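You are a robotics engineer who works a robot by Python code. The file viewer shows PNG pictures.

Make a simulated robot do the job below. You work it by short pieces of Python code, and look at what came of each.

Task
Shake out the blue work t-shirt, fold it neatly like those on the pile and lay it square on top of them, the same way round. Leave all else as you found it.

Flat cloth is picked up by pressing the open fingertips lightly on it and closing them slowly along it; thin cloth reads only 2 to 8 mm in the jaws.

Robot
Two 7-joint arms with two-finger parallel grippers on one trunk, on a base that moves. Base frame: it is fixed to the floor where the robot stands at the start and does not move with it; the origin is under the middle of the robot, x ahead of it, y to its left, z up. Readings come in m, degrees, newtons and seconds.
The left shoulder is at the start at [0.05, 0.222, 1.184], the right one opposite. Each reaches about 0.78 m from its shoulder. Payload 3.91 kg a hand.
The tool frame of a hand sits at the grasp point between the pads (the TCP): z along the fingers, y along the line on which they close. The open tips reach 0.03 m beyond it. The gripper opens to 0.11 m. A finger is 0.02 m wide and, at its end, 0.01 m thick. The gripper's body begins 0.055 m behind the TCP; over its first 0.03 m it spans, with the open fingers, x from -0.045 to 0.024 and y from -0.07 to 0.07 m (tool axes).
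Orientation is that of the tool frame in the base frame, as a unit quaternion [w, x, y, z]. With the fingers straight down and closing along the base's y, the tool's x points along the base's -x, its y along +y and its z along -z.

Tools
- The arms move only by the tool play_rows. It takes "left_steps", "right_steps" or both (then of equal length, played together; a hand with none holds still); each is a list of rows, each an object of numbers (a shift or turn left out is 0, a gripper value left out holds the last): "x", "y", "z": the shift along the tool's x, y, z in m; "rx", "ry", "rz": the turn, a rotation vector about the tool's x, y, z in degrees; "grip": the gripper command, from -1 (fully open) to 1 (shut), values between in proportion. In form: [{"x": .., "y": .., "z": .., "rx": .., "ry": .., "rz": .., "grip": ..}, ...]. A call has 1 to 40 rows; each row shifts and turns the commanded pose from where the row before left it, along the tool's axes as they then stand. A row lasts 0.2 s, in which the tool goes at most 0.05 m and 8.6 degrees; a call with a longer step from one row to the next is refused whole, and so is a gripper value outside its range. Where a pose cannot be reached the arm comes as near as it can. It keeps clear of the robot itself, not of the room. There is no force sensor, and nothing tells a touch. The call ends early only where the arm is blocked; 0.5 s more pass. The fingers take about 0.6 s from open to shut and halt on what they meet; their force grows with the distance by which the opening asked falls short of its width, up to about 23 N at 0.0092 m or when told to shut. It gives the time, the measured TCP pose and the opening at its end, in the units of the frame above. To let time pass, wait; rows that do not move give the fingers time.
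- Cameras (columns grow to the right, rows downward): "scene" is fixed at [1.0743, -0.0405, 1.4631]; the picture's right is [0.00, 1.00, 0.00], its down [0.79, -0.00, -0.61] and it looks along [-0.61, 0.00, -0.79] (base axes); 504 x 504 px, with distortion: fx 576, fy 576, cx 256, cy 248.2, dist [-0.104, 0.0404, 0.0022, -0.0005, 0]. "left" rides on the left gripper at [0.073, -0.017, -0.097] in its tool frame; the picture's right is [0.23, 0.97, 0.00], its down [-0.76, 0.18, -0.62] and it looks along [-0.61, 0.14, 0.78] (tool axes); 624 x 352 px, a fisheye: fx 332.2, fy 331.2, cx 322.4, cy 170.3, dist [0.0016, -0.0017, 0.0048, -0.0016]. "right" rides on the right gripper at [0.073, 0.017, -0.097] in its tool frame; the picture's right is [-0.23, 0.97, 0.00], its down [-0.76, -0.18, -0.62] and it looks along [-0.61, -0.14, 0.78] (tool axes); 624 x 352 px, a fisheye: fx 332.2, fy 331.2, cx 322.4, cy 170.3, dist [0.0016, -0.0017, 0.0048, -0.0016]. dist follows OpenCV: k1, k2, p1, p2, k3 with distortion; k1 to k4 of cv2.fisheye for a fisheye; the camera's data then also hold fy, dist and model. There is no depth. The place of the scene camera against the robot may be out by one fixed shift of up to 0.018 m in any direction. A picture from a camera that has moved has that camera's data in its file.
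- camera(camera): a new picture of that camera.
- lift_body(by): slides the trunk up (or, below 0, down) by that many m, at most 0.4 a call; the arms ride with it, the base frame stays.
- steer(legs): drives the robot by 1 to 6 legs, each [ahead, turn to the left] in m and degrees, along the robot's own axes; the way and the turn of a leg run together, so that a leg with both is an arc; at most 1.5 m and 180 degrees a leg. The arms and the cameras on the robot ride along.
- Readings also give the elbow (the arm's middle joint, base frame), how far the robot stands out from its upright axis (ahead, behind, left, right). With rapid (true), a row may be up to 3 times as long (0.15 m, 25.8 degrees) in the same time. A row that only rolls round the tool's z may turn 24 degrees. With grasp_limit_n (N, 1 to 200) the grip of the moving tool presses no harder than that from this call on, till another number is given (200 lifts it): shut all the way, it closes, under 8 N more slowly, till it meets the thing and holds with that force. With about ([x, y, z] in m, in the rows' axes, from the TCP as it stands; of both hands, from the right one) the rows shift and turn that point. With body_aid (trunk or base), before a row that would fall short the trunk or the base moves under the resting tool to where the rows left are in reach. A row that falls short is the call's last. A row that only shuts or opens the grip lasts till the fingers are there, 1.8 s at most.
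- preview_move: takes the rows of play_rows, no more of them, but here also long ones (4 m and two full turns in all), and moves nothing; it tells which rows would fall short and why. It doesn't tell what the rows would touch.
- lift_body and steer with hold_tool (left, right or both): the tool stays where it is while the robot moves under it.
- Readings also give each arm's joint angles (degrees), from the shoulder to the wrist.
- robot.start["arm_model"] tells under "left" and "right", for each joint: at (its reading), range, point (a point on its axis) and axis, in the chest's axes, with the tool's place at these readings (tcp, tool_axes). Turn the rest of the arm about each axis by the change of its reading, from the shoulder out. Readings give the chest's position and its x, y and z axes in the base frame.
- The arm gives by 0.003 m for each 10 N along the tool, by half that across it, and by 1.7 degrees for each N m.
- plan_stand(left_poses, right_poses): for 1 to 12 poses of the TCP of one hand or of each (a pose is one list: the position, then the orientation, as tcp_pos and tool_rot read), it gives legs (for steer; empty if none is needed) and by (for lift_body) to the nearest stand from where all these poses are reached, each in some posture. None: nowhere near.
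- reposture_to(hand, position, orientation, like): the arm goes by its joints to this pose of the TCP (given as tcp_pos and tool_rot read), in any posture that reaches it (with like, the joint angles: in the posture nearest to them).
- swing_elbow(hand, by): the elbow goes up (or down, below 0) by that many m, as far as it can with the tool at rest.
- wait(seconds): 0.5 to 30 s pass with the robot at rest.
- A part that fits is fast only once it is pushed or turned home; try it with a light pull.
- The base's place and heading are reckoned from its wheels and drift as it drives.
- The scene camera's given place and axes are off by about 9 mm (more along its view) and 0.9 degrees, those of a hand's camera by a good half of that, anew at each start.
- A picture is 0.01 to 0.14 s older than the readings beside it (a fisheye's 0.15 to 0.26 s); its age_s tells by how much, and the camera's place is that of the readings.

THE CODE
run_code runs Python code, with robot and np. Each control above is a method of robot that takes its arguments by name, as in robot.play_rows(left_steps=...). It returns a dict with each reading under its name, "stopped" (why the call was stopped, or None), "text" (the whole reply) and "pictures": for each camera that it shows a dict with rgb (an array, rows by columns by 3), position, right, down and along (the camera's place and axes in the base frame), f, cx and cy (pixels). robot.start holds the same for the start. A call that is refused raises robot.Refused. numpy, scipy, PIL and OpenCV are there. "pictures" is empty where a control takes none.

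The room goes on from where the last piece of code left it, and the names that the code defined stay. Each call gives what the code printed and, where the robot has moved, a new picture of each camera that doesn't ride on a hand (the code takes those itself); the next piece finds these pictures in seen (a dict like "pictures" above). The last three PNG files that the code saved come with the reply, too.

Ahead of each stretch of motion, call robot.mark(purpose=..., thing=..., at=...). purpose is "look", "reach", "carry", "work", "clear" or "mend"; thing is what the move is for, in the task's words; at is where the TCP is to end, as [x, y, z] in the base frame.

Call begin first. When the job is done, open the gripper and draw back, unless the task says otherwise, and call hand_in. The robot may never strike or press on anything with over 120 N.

Request:
begin()

```text
The code runs in /workdir/runs/start0.
time: 0.0
left_tcp_pos: [0.5466, 0.1151, 0.9291]
left_tool_rot: [0.0, 0.001, 1.0, -0.001]
left_width: 0.1103
left_joint angles: [49.7, -20.2, 9.3, 66.3, -22.1, -114.3, 0.0]
left_elbow: [0.2772, 0.1219, 1.0181]
right_tcp_pos: [0.3429, -0.2122, 0.9629]
right_tool_rot: [-0.001, 0.0, 1.0, 0.0]
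right_width: 0.1101
right_joint angles: [48.8, 52.7, -49.4, 127.6, -105.9, 108.4, -116.5]
right_elbow: [0.2032, -0.4502, 1.067]
trunk travel left (down, up): [-0.426, 0.056]
robot x, y, heading: [0.0024, 0.0015, -0.1]
stands out: [0.592, 0.293, 0.293, 0.519]
chest position: [-0.0005, 0.0, 1.1844]
chest axes: [[1.0, 0.0, 0.0], [0.0, 1.0, 0.0], [0.0, 0.0, 1.0]]
at 0 s; pictures: scene
```

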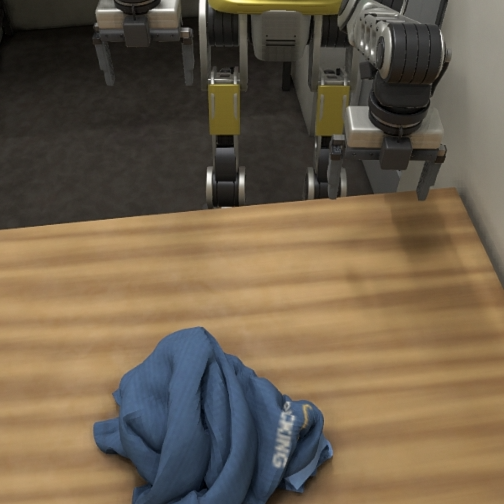

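```python
from PIL import Image
import cv2, json
def save(p,name,scale=1):
    im=Image.fromarray(p['rgb'])
    if scale!=1: im=im.resize((int(im.width*scale),int(im.height*scale)),Image.LANCZOS)
    im.save(name)
P={}
for c in ['scene','left','right']:
    r=robot.camera(camera=c)
    p=r['pictures'][c]; P[c]=p
    save(p,c+'.png',2)
    print({k:v for k,v in p.items() if k!='rgb'})
print(robot.start['text'])
print(robot.start['arm_model'])
print(robot.start.keys())
```

```text
{'position': array([ 1.0743, -0.0405,  1.4631]), 'right': array([0.0029, 1.    , 0.    ]), 'down': array([ 0.7888, -0.0023, -0.6147]), 'along': array([-0.6147,  0.0018, -0.7888]), 'f': 576.0, 'cx': 256.0, 'cy': 248.2, 'fy': 576.0, 'dist': array([-0.104 ,  0.0404,  0.0022, -0.0005,  0.    ]), 'model': 'radial', 'age_s': 0.104}
{'position': array([0.4744, 0.0976, 1.0275]), 'right': array([-2.274e-01,  9.738e-01, -6.000e-04]), 'down': array([0.7617, 0.1782, 0.6229]), 'along': array([ 0.6067,  0.1412, -0.7822]), 'f': 332.2, 'cx': 322.4, 'cy': 170.3, 'fy': 331.2, 'dist': array([ 0.0016, -0.0017,  0.0048, -0.0016]), 'model': 'fisheye', 'age_s': 0.211}
{'position': array([ 0.2714, -0.1942,  1.0606]), 'right': array([ 2.275e-01,  9.738e-01, -5.000e-04]), 'down': array([ 0.7616, -0.1776,  0.6233]), 'along': array([ 0.6069, -0.1422, -0.782 ]), 'f': 332.2, 'cx': 322.4, 'cy': 170.3, 'fy': 331.2, 'dist': array([ 0.0016, -0.0017,  0.0048, -0.0016]), 'model': 'fisheye', 'age_s': 0.222}
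time: 0.0
left_tcp_pos: [0.5466, 0.1151, 0.9291]
left_tool_rot: [0.0, 0.001, 1.0, -0.001]
left_width: 0.1103
left_joint angles: [49.7, -20.2, 9.3, 66.3, -22.1, -114.3, 0.0]
left_elbow: [0.2772, 0.1219, 1.0181]
right_tcp_pos: [0.3429, -0.2122, 0.9629]
right_tool_rot: [-0.001, 0.0, 1.0, 0.0]
right_width: 0.1101
right_joint angles: [48.8, 52.7, -49.4, 127.6, -105.9, 108.4, -116.5]
right_elbow: [0.2032, -0.4502, 1.067]
trunk travel left (down, up): [-0.426, 0.056]
robot x, y, heading: [0.0024, 0.0015, -0.1]
stands out: [0.592, 0.293, 0.293, 0.519]
chest position: [-0.0005, 0.0, 1.1844]
chest axes: [[1.0, 0.0, 0.0], [0.0, 1.0, 0.0], [0.0, 0.0, 1.0]]
{'left': {'at': [49.68, -20.15, 9.26, 66.28, -22.09, -114.31, 0.01], 'range': [[-66.0, 170.0], [-23.0, 147.0], [-147.0, 147.0], [2.0, 144.0], [-164.0, 164.0], [-115.0, 115.0], [-172.0, 172.0]], 'point': [[0.05, 0.1578, 0.0], [0.05, 0.2222, 0.0], [0.1139, 0.1915, -0.0542], [0.2766, 0.1227, -0.1665], [0.3682, 0.1152, -0.1454], [0.5467, 0.1151, -0.0648], [0.5467, 0.1151, -0.1198]], 'axis': [[0.0, -1.0, 0.0], [0.6471, 0.0, 0.7624], [-0.7157, 0.3445, 0.6075], [-0.1551, -0.9265, 0.3428], [-0.9113, 0.0002, -0.4116], [-0.0003, -1.0, 0.0001], [0.0, 0.0001, 1.0]], 'slides': [False, False, False, False, False, False, False], 'tcp': [0.5467, 0.1151, -0.2548], 'tool_axes': [[-1.0, 0.0, 0.0], [0.0, 1.0, -0.0001], [0.0, -0.0001, -1.0]]}, 'right': {'at': [48.76, 52.72, -49.38, 127.56, -105.94, 108.39, -116.46], 'range': [[-66.0, 170.0], [-23.0, 147.0], [-147.0, 147.0], [2.0, 144.0], [-164.0, 164.0], [-115.0, 115.0], [-172.0, 172.0]], 'point': [[0.05, -0.1578, 0.0], [0.05, -0.2222, 0.0], [0.0907, -0.2933, -0.0356], [0.2032, -0.4499, -0.117], [0.2601, -0.3786, -0.0931], [0.3429, -0.2122, -0.0312], [0.3429, -0.2122, -0.0862]], 'axis': [[0.0, -1.0, 0.0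], [-0.6592, 0.0, -0.752], [0.4554, -0.7957, -0.3993], [0.1108, -0.3943, 0.9123], [0.4227, 0.8495, 0.3158], [-0.8953, 0.4454, 0.0003], [-0.0001, 0.0005, -1.0]], 'slides': [False, False, False, False, False, False, False], 'tcp': [0.3429, -0.2121, -0.2212], 'tool_axes': [[-1.0, -0.0002, 0.0001], [-0.0002, 1.0, 0.0005], [-0.0001, 0.0005, -1.0]]}}
dict_keys(['stopped', 'text', 'time', 'left_tcp_pos', 'left_tool_rot', 'left_width', 'left_joint angles', 'left_elbow', 'right_tcp_pos', 'right_tool_rot', 'right_width', 'right_joint angles', 'right_elbow', 'trunk travel left (down, up)', 'robot x, y, heading', 'stands out', 'chest position', 'chest axes', 'pictures', 'arm_model'])
at 0 s; pictures: scene.png, left.png, right.png
```

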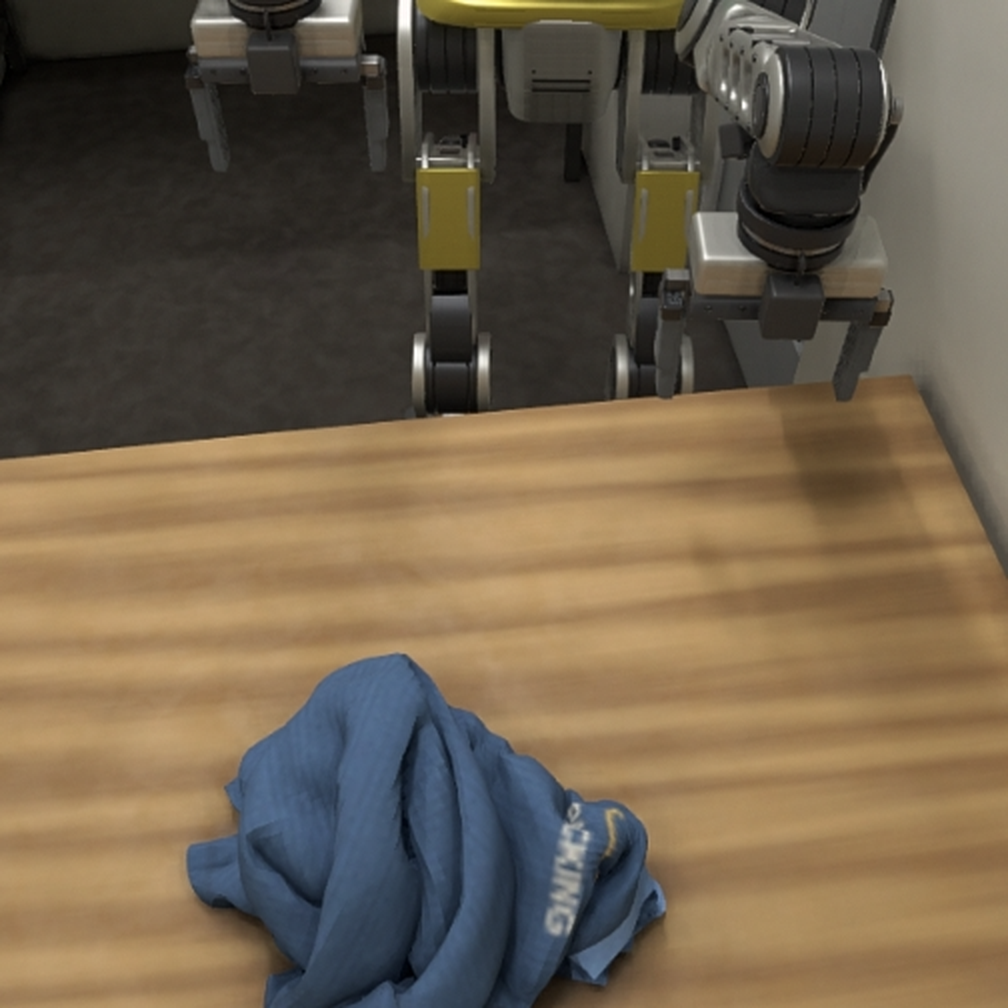

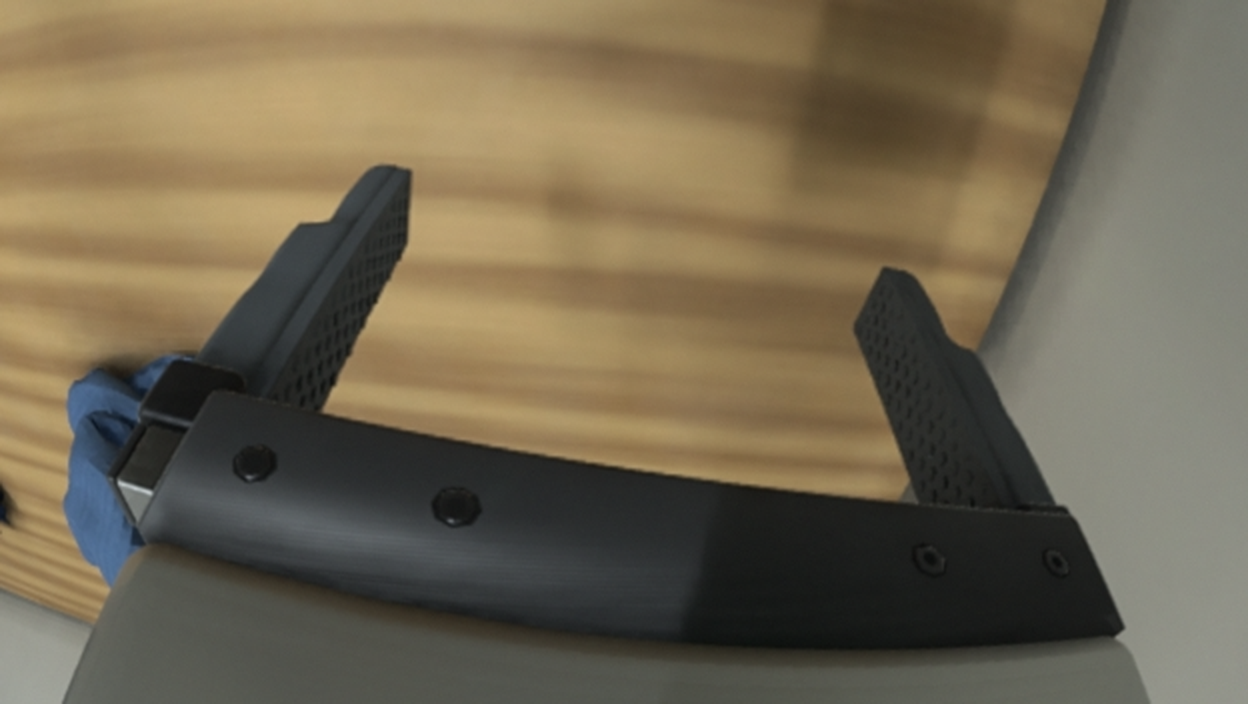

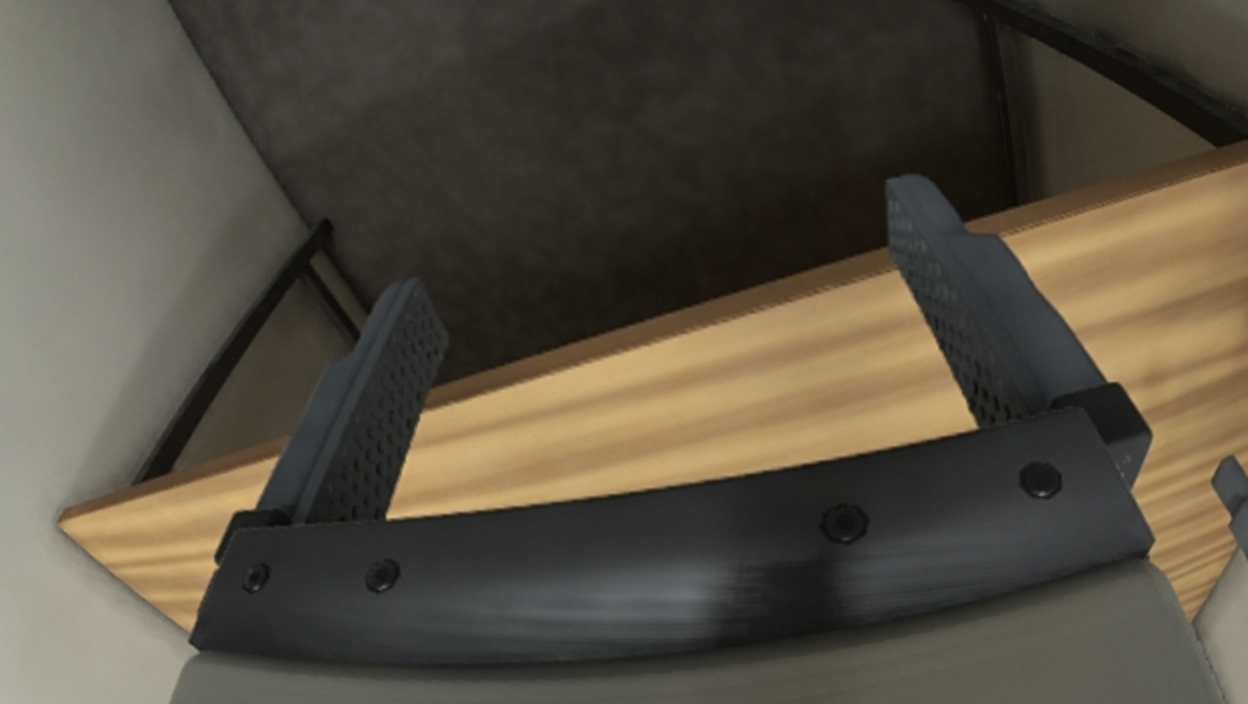

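```python
from scipy.spatial.transform import Rotation as Rot, Slerp
def Kmat(p): return np.array([[p['f'],0,p['cx']],[0,p['fy'],p['cy']],[0,0,1.]])
def Rc(p): return np.stack([p['right'],p['down'],p['along']],1)
def rays(p,uv):
    uv=np.asarray(uv,float).reshape(-1,2)
    if p['model']=='fisheye':
        xd=(uv[:,0]-p['cx'])/p['f']; yd=(uv[:,1]-p['cy'])/p['fy']
        td=np.hypot(xd,yd); t=td.copy(); k=p['dist']
        for i in range(20):
            t=td/(1+k[0]*t**2+k[1]*t**4+k[2]*t**6+k[3]*t**8)
        s=np.sin(t)/np.maximum(td,1e-9)
        d=np.stack([xd*s,yd*s,np.cos(t)],1)
    else:
        n=cv2.undistortPoints(uv.reshape(-1,1,2),Kmat(p),np.array(p['dist'])).reshape(-1,2)
        d=np.c_[n,np.ones(len(n))]
    d=d@Rc(p).T
    return d/np.linalg.norm(d,axis=1,keepdims=True)
def onz(p,uv,z):
    d=rays(p,uv); o=np.array(p['position'])
    t=(z-o[2])/d[:,2]
    return o+d*t[:,None]
def proj(p,X):
    X=np.asarray(X,float).reshape(-1,3)
    c=(X-np.array(p['position']))@Rc(p)
    k=p['dist']
    if p['model']=='fisheye':
        r=np.hypot(c[:,0],c[:,1]); t=np.arctan2(r,c[:,2])
        td=t*(1+k[0]*t**2+k[1]*t**4+k[2]*t**6+k[3]*t**8)
        s=td/np.maximum(r,1e-9)
        u=c[:,0]*s; v=c[:,1]*s
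        bad=t>1.4
    else:
        x=c[:,0]/c[:,2]; y=c[:,1]/c[:,2]; r2=x*x+y*y
        f=1+k[0]*r2+k[1]*r2**2+k[4]*r2**3
        u=x*f+2*k[2]*x*y+k[3]*(r2+2*x*x); v=y*f+k[2]*(r2+2*y*y)+2*k[3]*x*y
        bad=c[:,2]<=0
    o=np.stack([u*p['f']+p['cx'],v*p['fy']+p['cy']],1); o[bad]=-1000
    return o
def tri(obs):
    A=np.zeros((3,3)); b=np.zeros(3)
    for p,uv in obs:
        d=rays(p,uv)[0]; M=np.eye(3)-np.outer(d,d); A+=M; b+=M@np.array(p['position'])
    X=np.linalg.solve(A,b)
    return X,[np.round(proj(p,X)[0]-np.array(uv),1) for p,uv in obs]
def top(p,z,xr=(0.3,1.3),yr=(-1.1,0.45),res=0.0015,grid=True,name=None):
    # picture: up = +x , left = +y
    xs=np.arange(xr[1],xr[0],-res); ys=np.arange(yr[1],yr[0],-res)
    Y,X=np.meshgrid(ys,xs)
    uv=proj(p,np.stack([X.ravel(),Y.ravel(),np.full(X.size,z)],1)).reshape(*X.shape,2).astype(np.float32)
    im=cv2.remap(p['rgb'],uv[...,0],uv[...,1],cv2.INTER_CUBIC)
    if grid: im=addgrid(im,xr,yr,res)
    if name: Image.fromarray(im).save(name)
    return im
def addgrid(im,xr,yr,res,step=0.1):
    im=np.ascontiguousarray(im); ov=im.copy()
    for x in np.arange(np.ceil(xr[0]/step)*step,xr[1],step):
        r=int(round((xr[1]-x)/res)); cv2.line(ov,(0,r),(im.shape[1],r),(255,255,255),1)
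    for y in np.arange(np.ceil(yr[0]/step)*step,yr[1],step):
        c=int(round((yr[1]-y)/res)); cv2.line(ov,(c,0),(c,im.shape[0]),(255,255,255),1)
    im=cv2.addWeighted(ov,0.3,im,0.7,0)
    for x in np.arange(np.ceil(xr[0]/step)*step,xr[1],step):
        r=int(round((xr[1]-x)/res)); cv2.putText(im,'%.2f'%x,(2,r-2),0,0.45,(255,255,0),1)
    for y in np.arange(np.ceil(yr[0]/step)*step,yr[1],step):
        c=int(round((yr[1]-y)/res)); cv2.putText(im,'%.2f'%y,(c+2,12),0,0.45,(255,255,0),1)
    return im
for z in [0.70,0.75,0.8,0.85]:
    print(z)
    print(' scene front',onz(P['scene'],[(0,229.5),(250,206),(456,187.5)],z)[:,:2].round(3).tolist(),'left side',onz(P['scene'],[(503,290)],z)[:,:2].round(3).tolist())
    print(' right front',onz(P['right'],[(29,261),(220,203),(435,140),(620,84)],z)[:,:2].round(3).tolist(),'rside',onz(P['right'],[(92,315)],z)[:,:2].round(3).tolist())
    print(' left side',onz(P['left'],[(553,2),(490,180)],z)[:,:2].round(3).tolist(),'back',onz(P['left'],[(2,297),(45,313)],z)[:,:2].round(3).tolist(),'pile',onz(P['left'],[(3,255)],z)[:,:2].round(3).tolist())
```

```text
0.7
 scene front [[0.436, -0.489], [0.384, -0.049], [0.337, 0.334]] left side [[0.566, 0.361]]
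 right front [[0.686, -1.16], [0.579, -0.431], [0.535, -0.1], [0.489, 0.225]] rside [[0.977, -1.144]]
 left side [[0.44, 0.349], [0.692, 0.392]] back [[1.662, -0.954], [1.607, -0.675]] pile [[1.233, -0.653]]
0.75
 scene front [[0.478, -0.459], [0.429, -0.049], [0.386, 0.309]] left side [[0.599, 0.335]]
 right front [[0.628, -1.026], [0.536, -0.398], [0.498, -0.113], [0.459, 0.166]] rside [[0.879, -1.012]]
 left side [[0.445, 0.311], [0.658, 0.347]] back [[1.481, -0.793], [1.434, -0.557]] pile [[1.117, -0.538]]
0.8
 scene front [[0.52, -0.43], [0.475, -0.048], [0.434, 0.285]] left side [[0.633, 0.308]]
 right front [[0.571, -0.892], [0.494, -0.365], [0.462, -0.126], [0.429, 0.108]] rside [[0.782, -0.881]]
 left side [[0.45, 0.273], [0.625, 0.302]] back [[1.299, -0.633], [1.261, -0.439]] pile [[1.001, -0.424]]
0.85
 scene front [[0.561, -0.401], [0.52, -0.047], [0.482, 0.26]] left side [[0.666, 0.282]]
 right front [[0.513, -0.758], [0.451, -0.332], [0.425, -0.139], [0.399, 0.05]] rside [[0.684, -0.749]]
 left side [[0.456, 0.234], [0.592, 0.257]] back [[1.118, -0.472], [1.088, -0.321]] pile [[0.886, -0.309]]
at 0 s; pictures: none, as the robot has not moved
```

```python
ZT=0.787
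S=dict(robot.start)
def q2R(q): return Rot.from_quat([q[1],q[2],q[3],q[0]])
def R2q(R):
    q=R.as_quat(); return [float(q[3]),float(q[0]),float(q[1]),float(q[2])]
def pose(h): return np.array(S[h+'_tcp_pos'],float), q2R(S[h+'_tool_rot'])
RD=Rot.from_matrix(np.diag([-1,1,-1.]))
def ori(yaw=0,pitch=0,roll=0,spin=0):
    # fingers down; spin about the fingers (ccw from above); pitch>0 tips fingers forward; roll>0 tips fingers to the left; then yaw about the vertical
    return Rot.from_euler('z',yaw,degrees=True)*Rot.from_euler('y',-pitch,degrees=True)*Rot.from_euler('x',roll,degrees=True)*Rot.from_euler('z',spin,degrees=True)*RD
def upd(r,quiet=False):
    for k,v in r.items():
        if k not in('pictures',): S[k]=v
    if not quiet: st()
    return r
def st():
    print('t',S['time'],'stopped',S.get('stopped'))
    for h in('left','right'):
        p,R=pose(h); M=R.as_matrix()
        print(' ',h,p.round(4),'z',M[:,2].round(2),'y',M[:,1].round(2),'w',S[h+'_width'],'elb',np.round(S[h+'_elbow'],2),'q',np.round(S[h+'_joint angles']).astype(int).tolist())
    print('  base',S['robot x, y, heading'],'chest',S['chest position'],'out',S['stands out'])
def rows_from(p0,R0,seq):
    rows=[]; p,R=p0,R0
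    for (p1,R1,g) in seq:
        d=R.inv().apply(np.array(p1)-p); r=np.degrees((R.inv()*R1).as_rotvec())
        row=dict(x=float(d[0]),y=float(d[1]),z=float(d[2]),rx=float(r[0]),ry=float(r[1]),rz=float(r[2]))
        if g is not None: row['grip']=float(g)
        rows.append(row); p,R=np.array(p1),R1
    return rows
def gw(w): return float(np.clip(1-2*w/0.11,-1,1))
def interp(p0,R0,wps,n=None,v=0.04,w=7.5):
    # wps: list of (pos,R,grip); returns a list of poses, and the counts per leg
    seq=[]; ns=[]; p,R=p0,R0
    for i,(p1,R1,g) in enumerate(wps):
        p1=p if p1 is None else np.array(p1,float); R1=R if R1 is None else R1
        k=max(1,int(np.ceil(max(np.linalg.norm(p1-p)/v,np.degrees((R.inv()*R1).magnitude())/w)-1e-6)))
        if n is not None: k=n[i]
        rv=(R.inv()*R1).as_rotvec()
        for j in range(1,k+1):
            seq.append((p+(p1-p)*j/k,R*Rot.from_rotvec(rv*j/k),g))
        ns.append(k); p,R=p1,R1
    return seq,ns
def plan(L=None,R=None,v=0.04,w=7.5,n=None):
    W={'left':L,'right':R}; W={h:x for h,x in W.items() if x}
    if n is None:
        ns=[interp(*pose(h),x,v=v,w=w)[1] for h,x in W.items()]
        n=np.max(np.array(ns),0)
    return {h+'_steps':rows_from(*pose(h),interp(*pose(h),x,n=n)[0]) for h,x in W.items()}
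def play(a,quiet=False,**kw):
    N=len(next(iter(a.values())))
    for i in range(0,N,40):
        r=robot.play_rows(**{k:x[i:i+40] for k,x in a.items()},**kw)
        upd(r,True)
        if r['stopped']: print('STOP',r['text']); break
    if not quiet: st()
    return r
def go(L=None,R=None,v=0.04,w=7.5,n=None,quiet=False,**kw): return play(plan(L,R,v,w,n),quiet,**kw)
def prev(L=None,R=None,v=0.04,w=7.5,n=None):
    a=plan(L,R,v,w,n); print(len(next(iter(a.values()))),'rows:',robot.preview_move(**a)['text'])
def cam(c):
    p=robot.camera(camera=c)['pictures'][c]; P[c]=p; return p
def show(c,scale=2,name=None,flip=True):
    p=cam(c); im=Image.fromarray(p['rgb'])
    im=im.resize((im.width*scale,im.height*scale),Image.LANCZOS)
    im.save(name or c+'.png'); return p
print(onz(P['scene'],[(360,160),(380,192),(308,130),(292,80),(20,32),(95,25)],0).round(2))
print(onz(P['scene'],[(95,430),(200,328),(332,455),(135,500)],0.80).round(3))
prev(R=[((0.44,-0.28,1.28),ori(-10,22),None)])
top(P['scene'],ZT,name='top.png');
```

```text
[[-0.48  0.35  0.  ]
 [-0.32  0.4   0.  ]
 [-0.64  0.17  0.  ]
 [-0.97  0.12  0.  ]
 [-1.38 -1.16  0.  ]
 [-1.42 -0.8   0.  ]]
[[ 0.83  -0.231  0.8  ]
 [ 0.691 -0.113  0.8  ]
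 [ 0.86   0.048  0.8  ]
 [ 0.91  -0.174  0.8  ]]
9 rows: every row is in reach
at 0 s; pictures: scene, top.png
```

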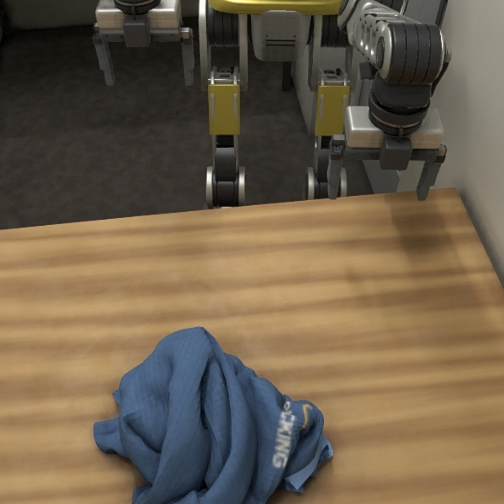

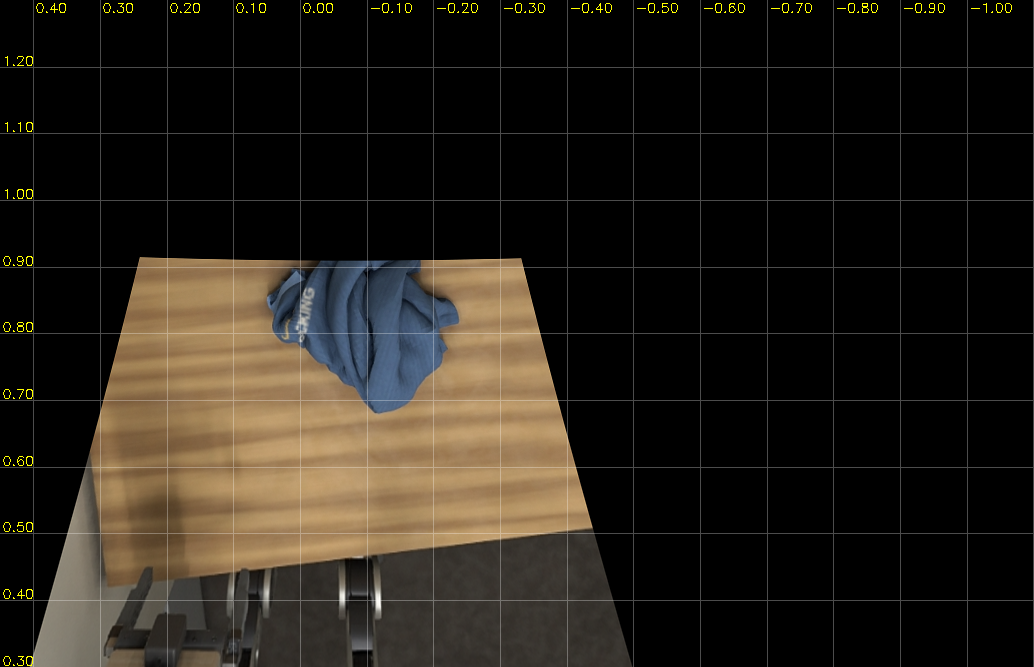

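```python
tg=(0.50,-0.27,1.20)
prev(R=[(tg,ori(0,14),None)])
robot.mark(purpose='look',thing='pile of folded t-shirts',at=list(tg))
go(R=[(tg,ori(0,14),None)])
p=show('right'); V1=p
top(p,ZT,xr=(0.5,1.45),yr=(-1.0,0.4),res=0.0012,name='top.png');
```

```text
8 rows: every row is in reach
t 2.2 stopped None
  left [0.5471 0.1147 0.9284] z [ 0. -0. -1.] y [ 0.  1. -0.] w 0.1103 elb [0.28 0.12 1.02] q [50, -20, 9, 66, -22, -114, 0]
  right [ 0.4998 -0.2693  1.2001] z [ 0.24  0.   -0.97] y [-0.  1.  0.] w 0.1101 elb [ 0.25 -0.43  1.26] q [108, 48, -78, 86, -88, 106, -141]
  base [0.0024, 0.0015, -0.1] chest [-0.0015, 0.0002, 1.1849] out [0.592, 0.293, 0.293, 0.497]
at 2 s; pictures: scene, right.png, top.png
```

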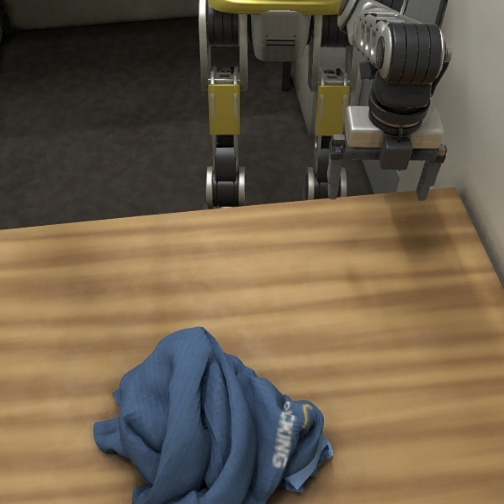

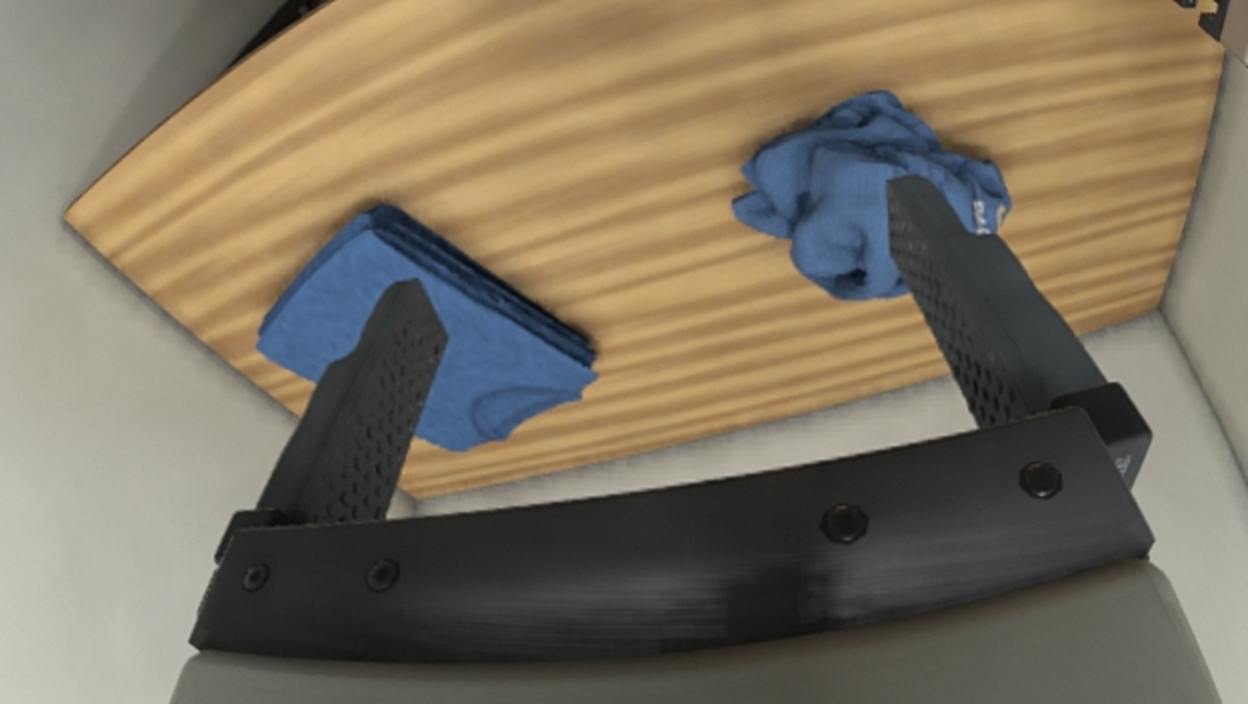

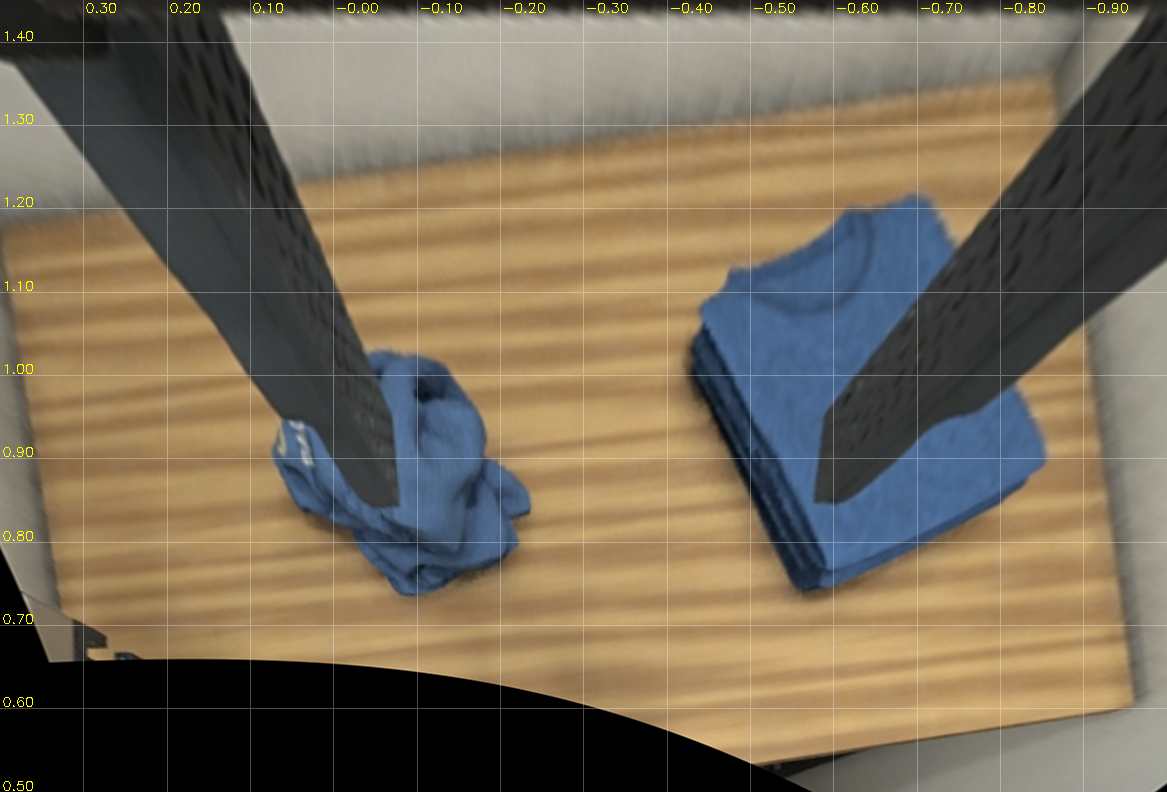

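```python
def crop(p,box,scale,name,rot=False,gain=1.0):
    im=Image.fromarray(np.clip(p['rgb']*gain,0,255).astype(np.uint8)).crop(box); im=im.resize((int(im.width*scale),int(im.height*scale)),Image.BICUBIC)
    if rot: im=im.rotate(180)
    im.save(name)
def avg(c,n=6):
    ps=[cam(c) for i in range(n)]
    p=dict(ps[-1]); p['rgb']=np.mean([q['rgb'] for q in ps],0).round().astype(np.uint8); return p
V1=avg('right'); SC0=avg('scene')
crop(V1,(115,85,315,240),6,'a.png',gain=1.4)
crop(V1,(350,30,520,165),7,'b.png',gain=1.4)
crop(SC0,(80,310,350,504),4.5,'c.png',gain=1.4)
print(tri([(robot.start['pictures'].get('right',None) or dict(V1,position=np.array([0.2714,-0.1942,1.0606]),right=np.array([.2275,.9738,-.0005]),down=np.array([.7616,-.1776,.6233]),along=np.array([.6069,-.1422,-.782])),(28.8,261)),(V1,(32,108))]))
```

```text
(array([ 0.61566947, -0.99530702,  0.76131864]), [array([0.4, 0.1]), array([-0.3, -0.1])])
at 2 s; pictures: a.png, b.png, c.png
```

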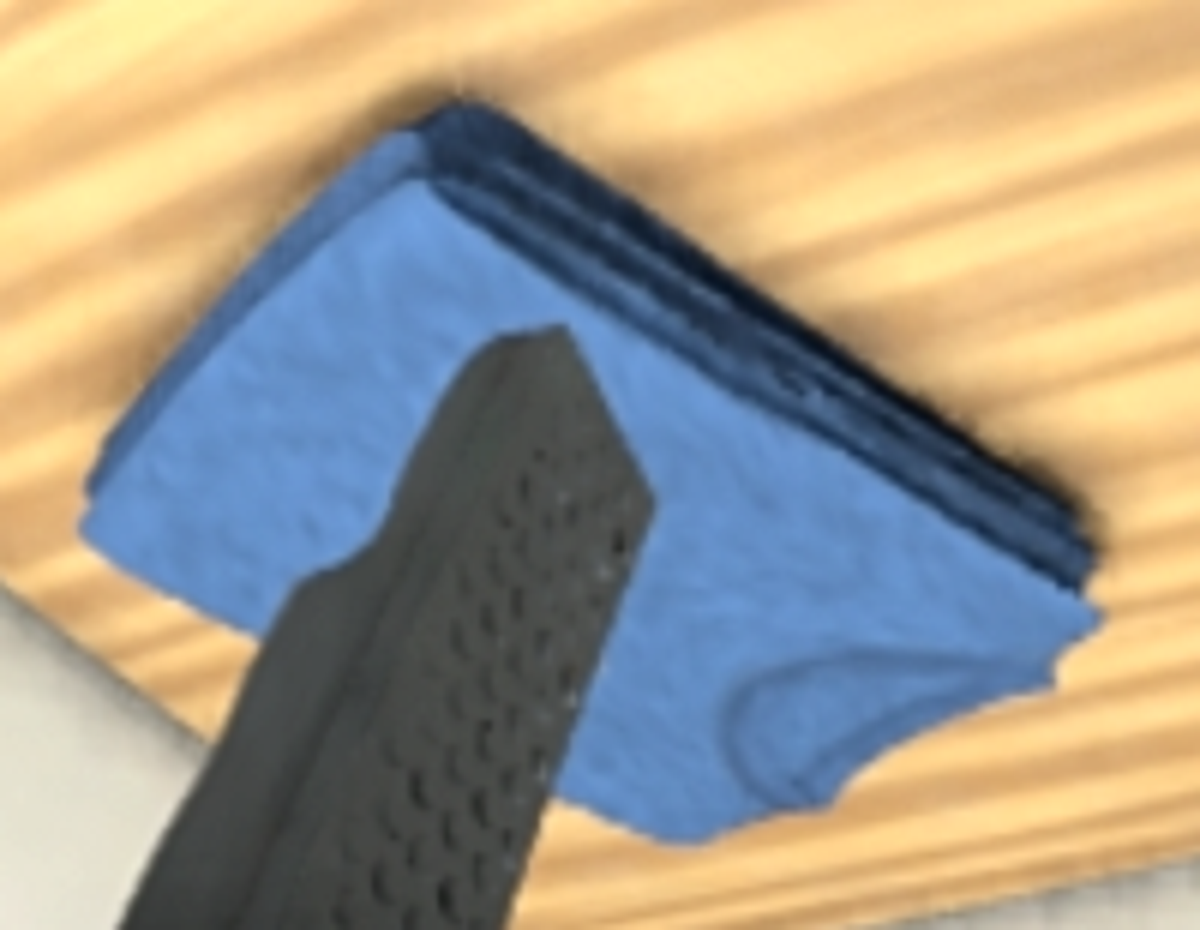

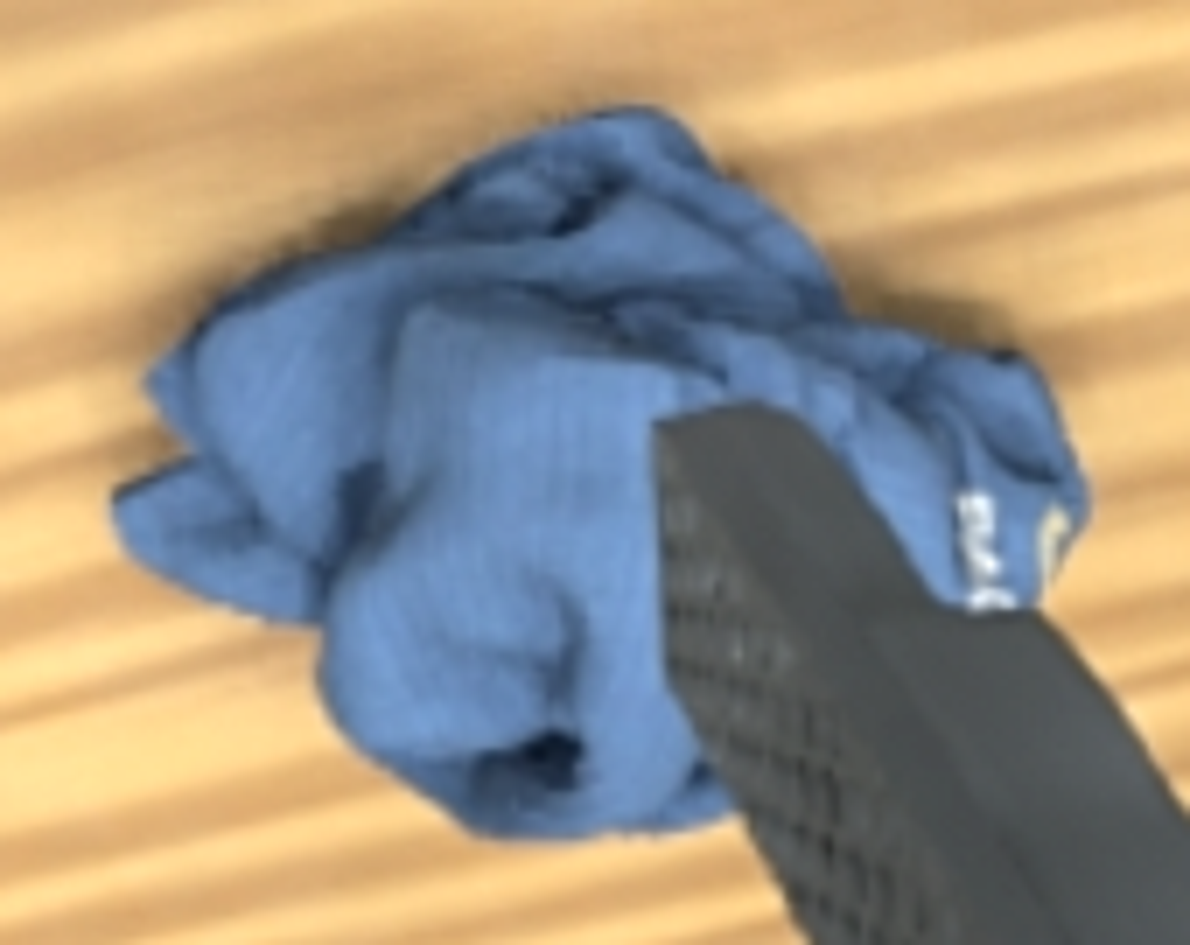

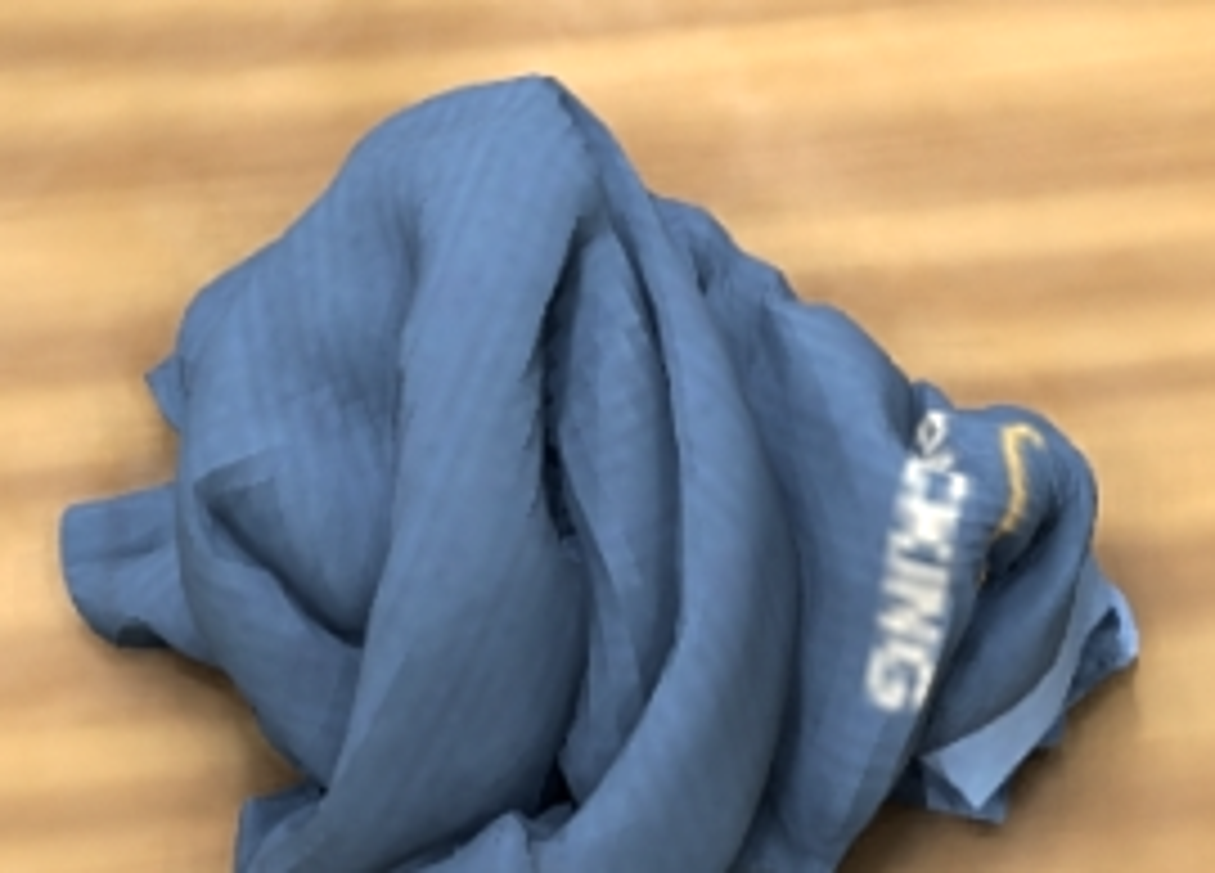

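```python
crop(SC0,(290,0,504,300),4,'a.png',gain=1.6)
for z in (0.75,0.76,0.77,0.78):
    print(z,'right cam corners FR,BR,BL',onz(V1,[(32,108),(208,249),(580,155)],z)[:,:2].round(3).tolist(),'front pt',onz(V1,[(165,0)],z)[:,:2].round(3).tolist(),'left pt',onz(V1,[(611,30)],z)[:,:2].round(3).tolist())
    print('   scene',onz(SC0,[(0,229.5),(456,187.5),(503,290)],z)[:,:2].round(3).tolist())
# shirt features seen in both
for nm,a,b in [('tab',(80+62/4.5,310+510/4.5),(350+113/7,30+495/7)),('tip',(80+146/4.5,310+376/4.5),(350+146/7,30+382/7)),('logo',(80+1020/4.5,310+432/4.5),(350+1055/7,30+515/7)),('P',(80+935/4.5,310+420/4.5),(350+972/7,30+500/7)),('apex',(80+545/4.5,310+78/4.5),(350+560/7,30+360/7))]:
    print(nm,tri([(SC0,a),(V1,b)]))
```

```text
0.75 right cam corners FR,BR,BL [[0.621, -1.011], [1.431, -0.907], [1.24, 0.465]] front pt [[0.542, -0.525]] left pt [[0.756, 0.373]]
   scene [[0.478, -0.459], [0.386, 0.309], [0.599, 0.335]]
0.76 right cam corners FR,BR,BL [[0.617, -0.996], [1.412, -0.894], [1.224, 0.451]] front pt [[0.54, -0.52]] left pt [[0.75, 0.361]]
   scene [[0.486, -0.454], [0.395, 0.304], [0.606, 0.329]]
0.77 right cam corners FR,BR,BL [[0.613, -0.982], [1.393, -0.882], [1.208, 0.438]] front pt [[0.537, -0.515]] left pt [[0.743, 0.349]]
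   scene [[0.495, -0.448], [0.405, 0.299], [0.613, 0.324]]
0.78 right cam corners FR,BR,BL [[0.609, -0.967], [1.373, -0.869], [1.193, 0.424]] front pt [[0.535, -0.51]] left pt [[0.736, 0.337]]
   scene [[0.503, -0.442], [0.415, 0.294], [0.619, 0.319]]
tab (array([ 0.8232479 , -0.23392033,  0.80268791]), [array([-0.9,  0.2]), array([ 0.5, -0.3])])
tip (array([ 0.78574524, -0.21861831,  0.8032089 ]), [array([-2.5,  0.4]), array([ 1.5, -0.8])])
logo (array([0.82766965, 0.01386552, 0.86572663]), [array([-1.4,  0.7]), array([ 0.9, -0.2])])
P (array([ 0.82276015, -0.00784008,  0.86015308]), [array([-2.8,  1.2]), array([ 1.7, -0.5])])
apex (array([ 0.73877661, -0.11792967,  0.87640118]), [array([-12.4,   3.5]), array([ 8.8, -3.1])])
at 2 s; pictures: a.png
```

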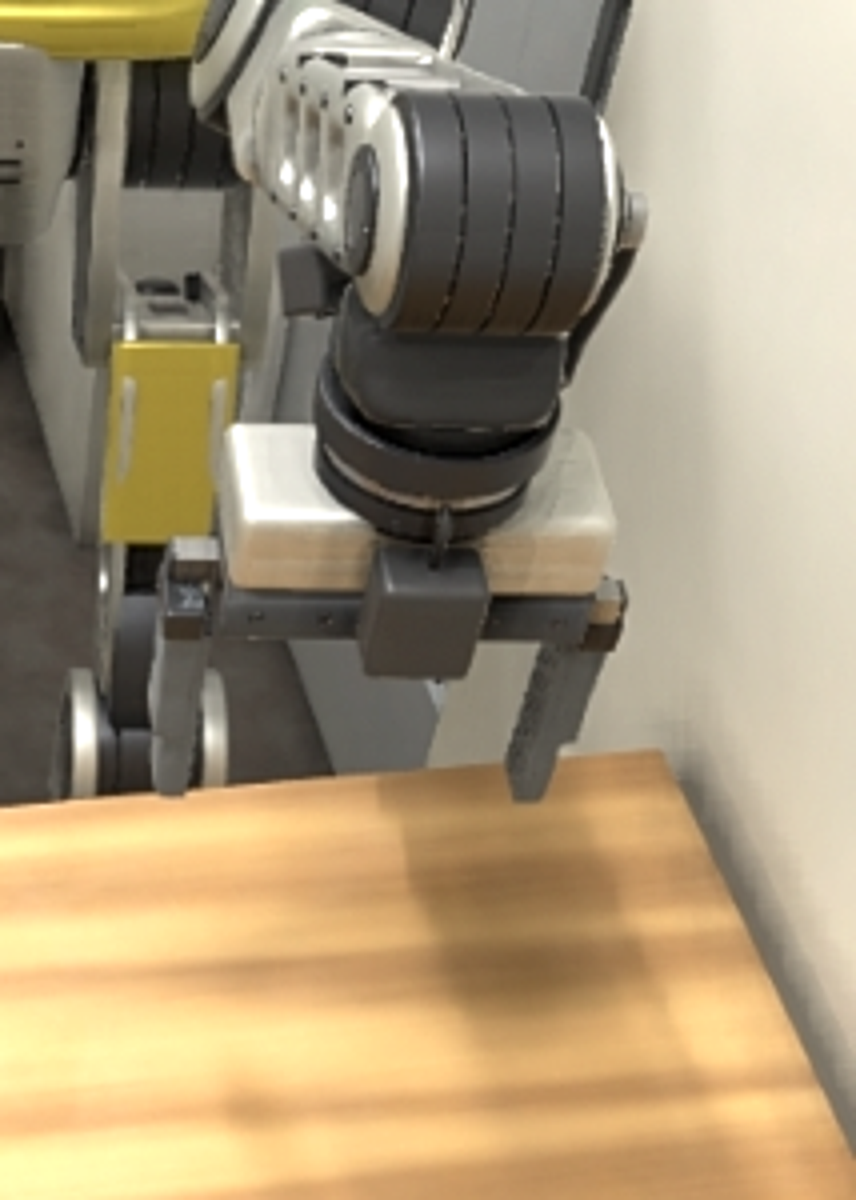

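```python
ZT=0.775
TH=7.3; TO=np.array([0.41,0.297]); U=np.array([np.cos(np.radians(TH)),np.sin(np.radians(TH))]); V=np.array([-U[1],U[0]])
def W(u,v,z): 
    q=TO+u*U+v*V; return np.array([q[0],q[1],z])
def T(p):
    p=np.asarray(p,float); d=p[...,:2]-TO; return np.stack([d@U,d@V,p[...,2]],-1)
def sim_legs(legs,s=None):
    x,y,h=s or S['robot x, y, heading']; h=np.radians(h)
    for a,t in legs:
        t=np.radians(t)
        if abs(t)<1e-6: x+=a*np.cos(h); y+=a*np.sin(h)
        else: x+=a/t*(np.sin(h+t)-np.sin(h)); y-=a/t*(np.cos(h+t)-np.cos(h))
        h+=t
    return np.array([x,y,np.degrees(h)])
from scipy.optimize import least_squares
goal=W(-0.27,-0.53,0)
f=lambda z: sim_legs([[0,z[0]],[z[1],0],[0.08,TH-z[0]+0.1]])[:2]-goal[:2]
z=least_squares(f,[-55,0.3]).x
legs=[[0,float(z[0])],[float(z[1]),0],[0.08,float(TH-z[0]+0.1)]]
print(legs,sim_legs(legs))
robot.mark(purpose='reach',thing='blue work t-shirt',at=[0.70,-0.08,1.08])
go(L=[((0.51,0.115,1.08),ori(0,12),None)])
r=upd(robot.steer(legs=legs)); print(r['text'][:300])
p=show('left'); p=show('right')
```

```text
[[0, -58.90609350055803], [0.27010582674214717, 0], [0.08, 66.30609350055802]] [ 0.20953274 -0.2630115   7.3       ]
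t 2.7 stopped None
  left [0.544  0.1155 0.9382] z [ 0.01 -0.   -1.  ] y [0. 1. 0.] w 0.1103 elb [0.28 0.12 1.02] q [50, -20, 9, 68, -22, -115, 0]
  right [ 0.5002 -0.2695  1.2002] z [ 0.24  0.   -0.97] y [-0.  1.  0.] w 0.1101 elb [ 0.25 -0.43  1.25] q [108, 48, -78, 86, -88, 105, -141]
  base [0.0024, 0.0015, -0.1] chest [-0.0015, 0.0003, 1.1848] out [0.589, 0.293, 0.293, 0.497]
t 10.5 stopped None
  left [ 0.7385 -0.0724  0.9369] z [ 0.01  0.   -1.  ] y [-0.14  0.99  0.  ] w 0.1103 elb [ 0.47 -0.11  1.02] q [50, -21, 10, 68, -24, -115, -1]
  right [ 0.7494 -0.4611  1.1986] z [ 0.24  0.04 -0.97] y [-0.14  0.99  0.  ] w 0.1101 elb [ 0.53 -0.66  1.25] q [108, 48, -77, 86, -88, 106, -141]
  base [0.2167, -0.2576, 7.8] chest [0.2157, -0.2622, 1.1838] out [0.589, 0.293, 0.293, 0.497]
time: 10.5
left_tcp_pos: [0.7385, -0.0724, 0.9369]
left_tool_rot: [0.004, -0.07, 0.998, 0.001]
left_width: 0.1103
left_joint angles: [49.8, -21.2, 10.3, 68.1, -24.0, -115.2, -1.3]
left_elbow: [0.4734, -0.1082, 1.0165]
right_tcp_pos: [0.7494, -0.4611, 1.1986]
right_tool_rot: [0.121, -0.07, 0.99, 0.01
at 11 s; pictures: scene, left.png, right.png
```

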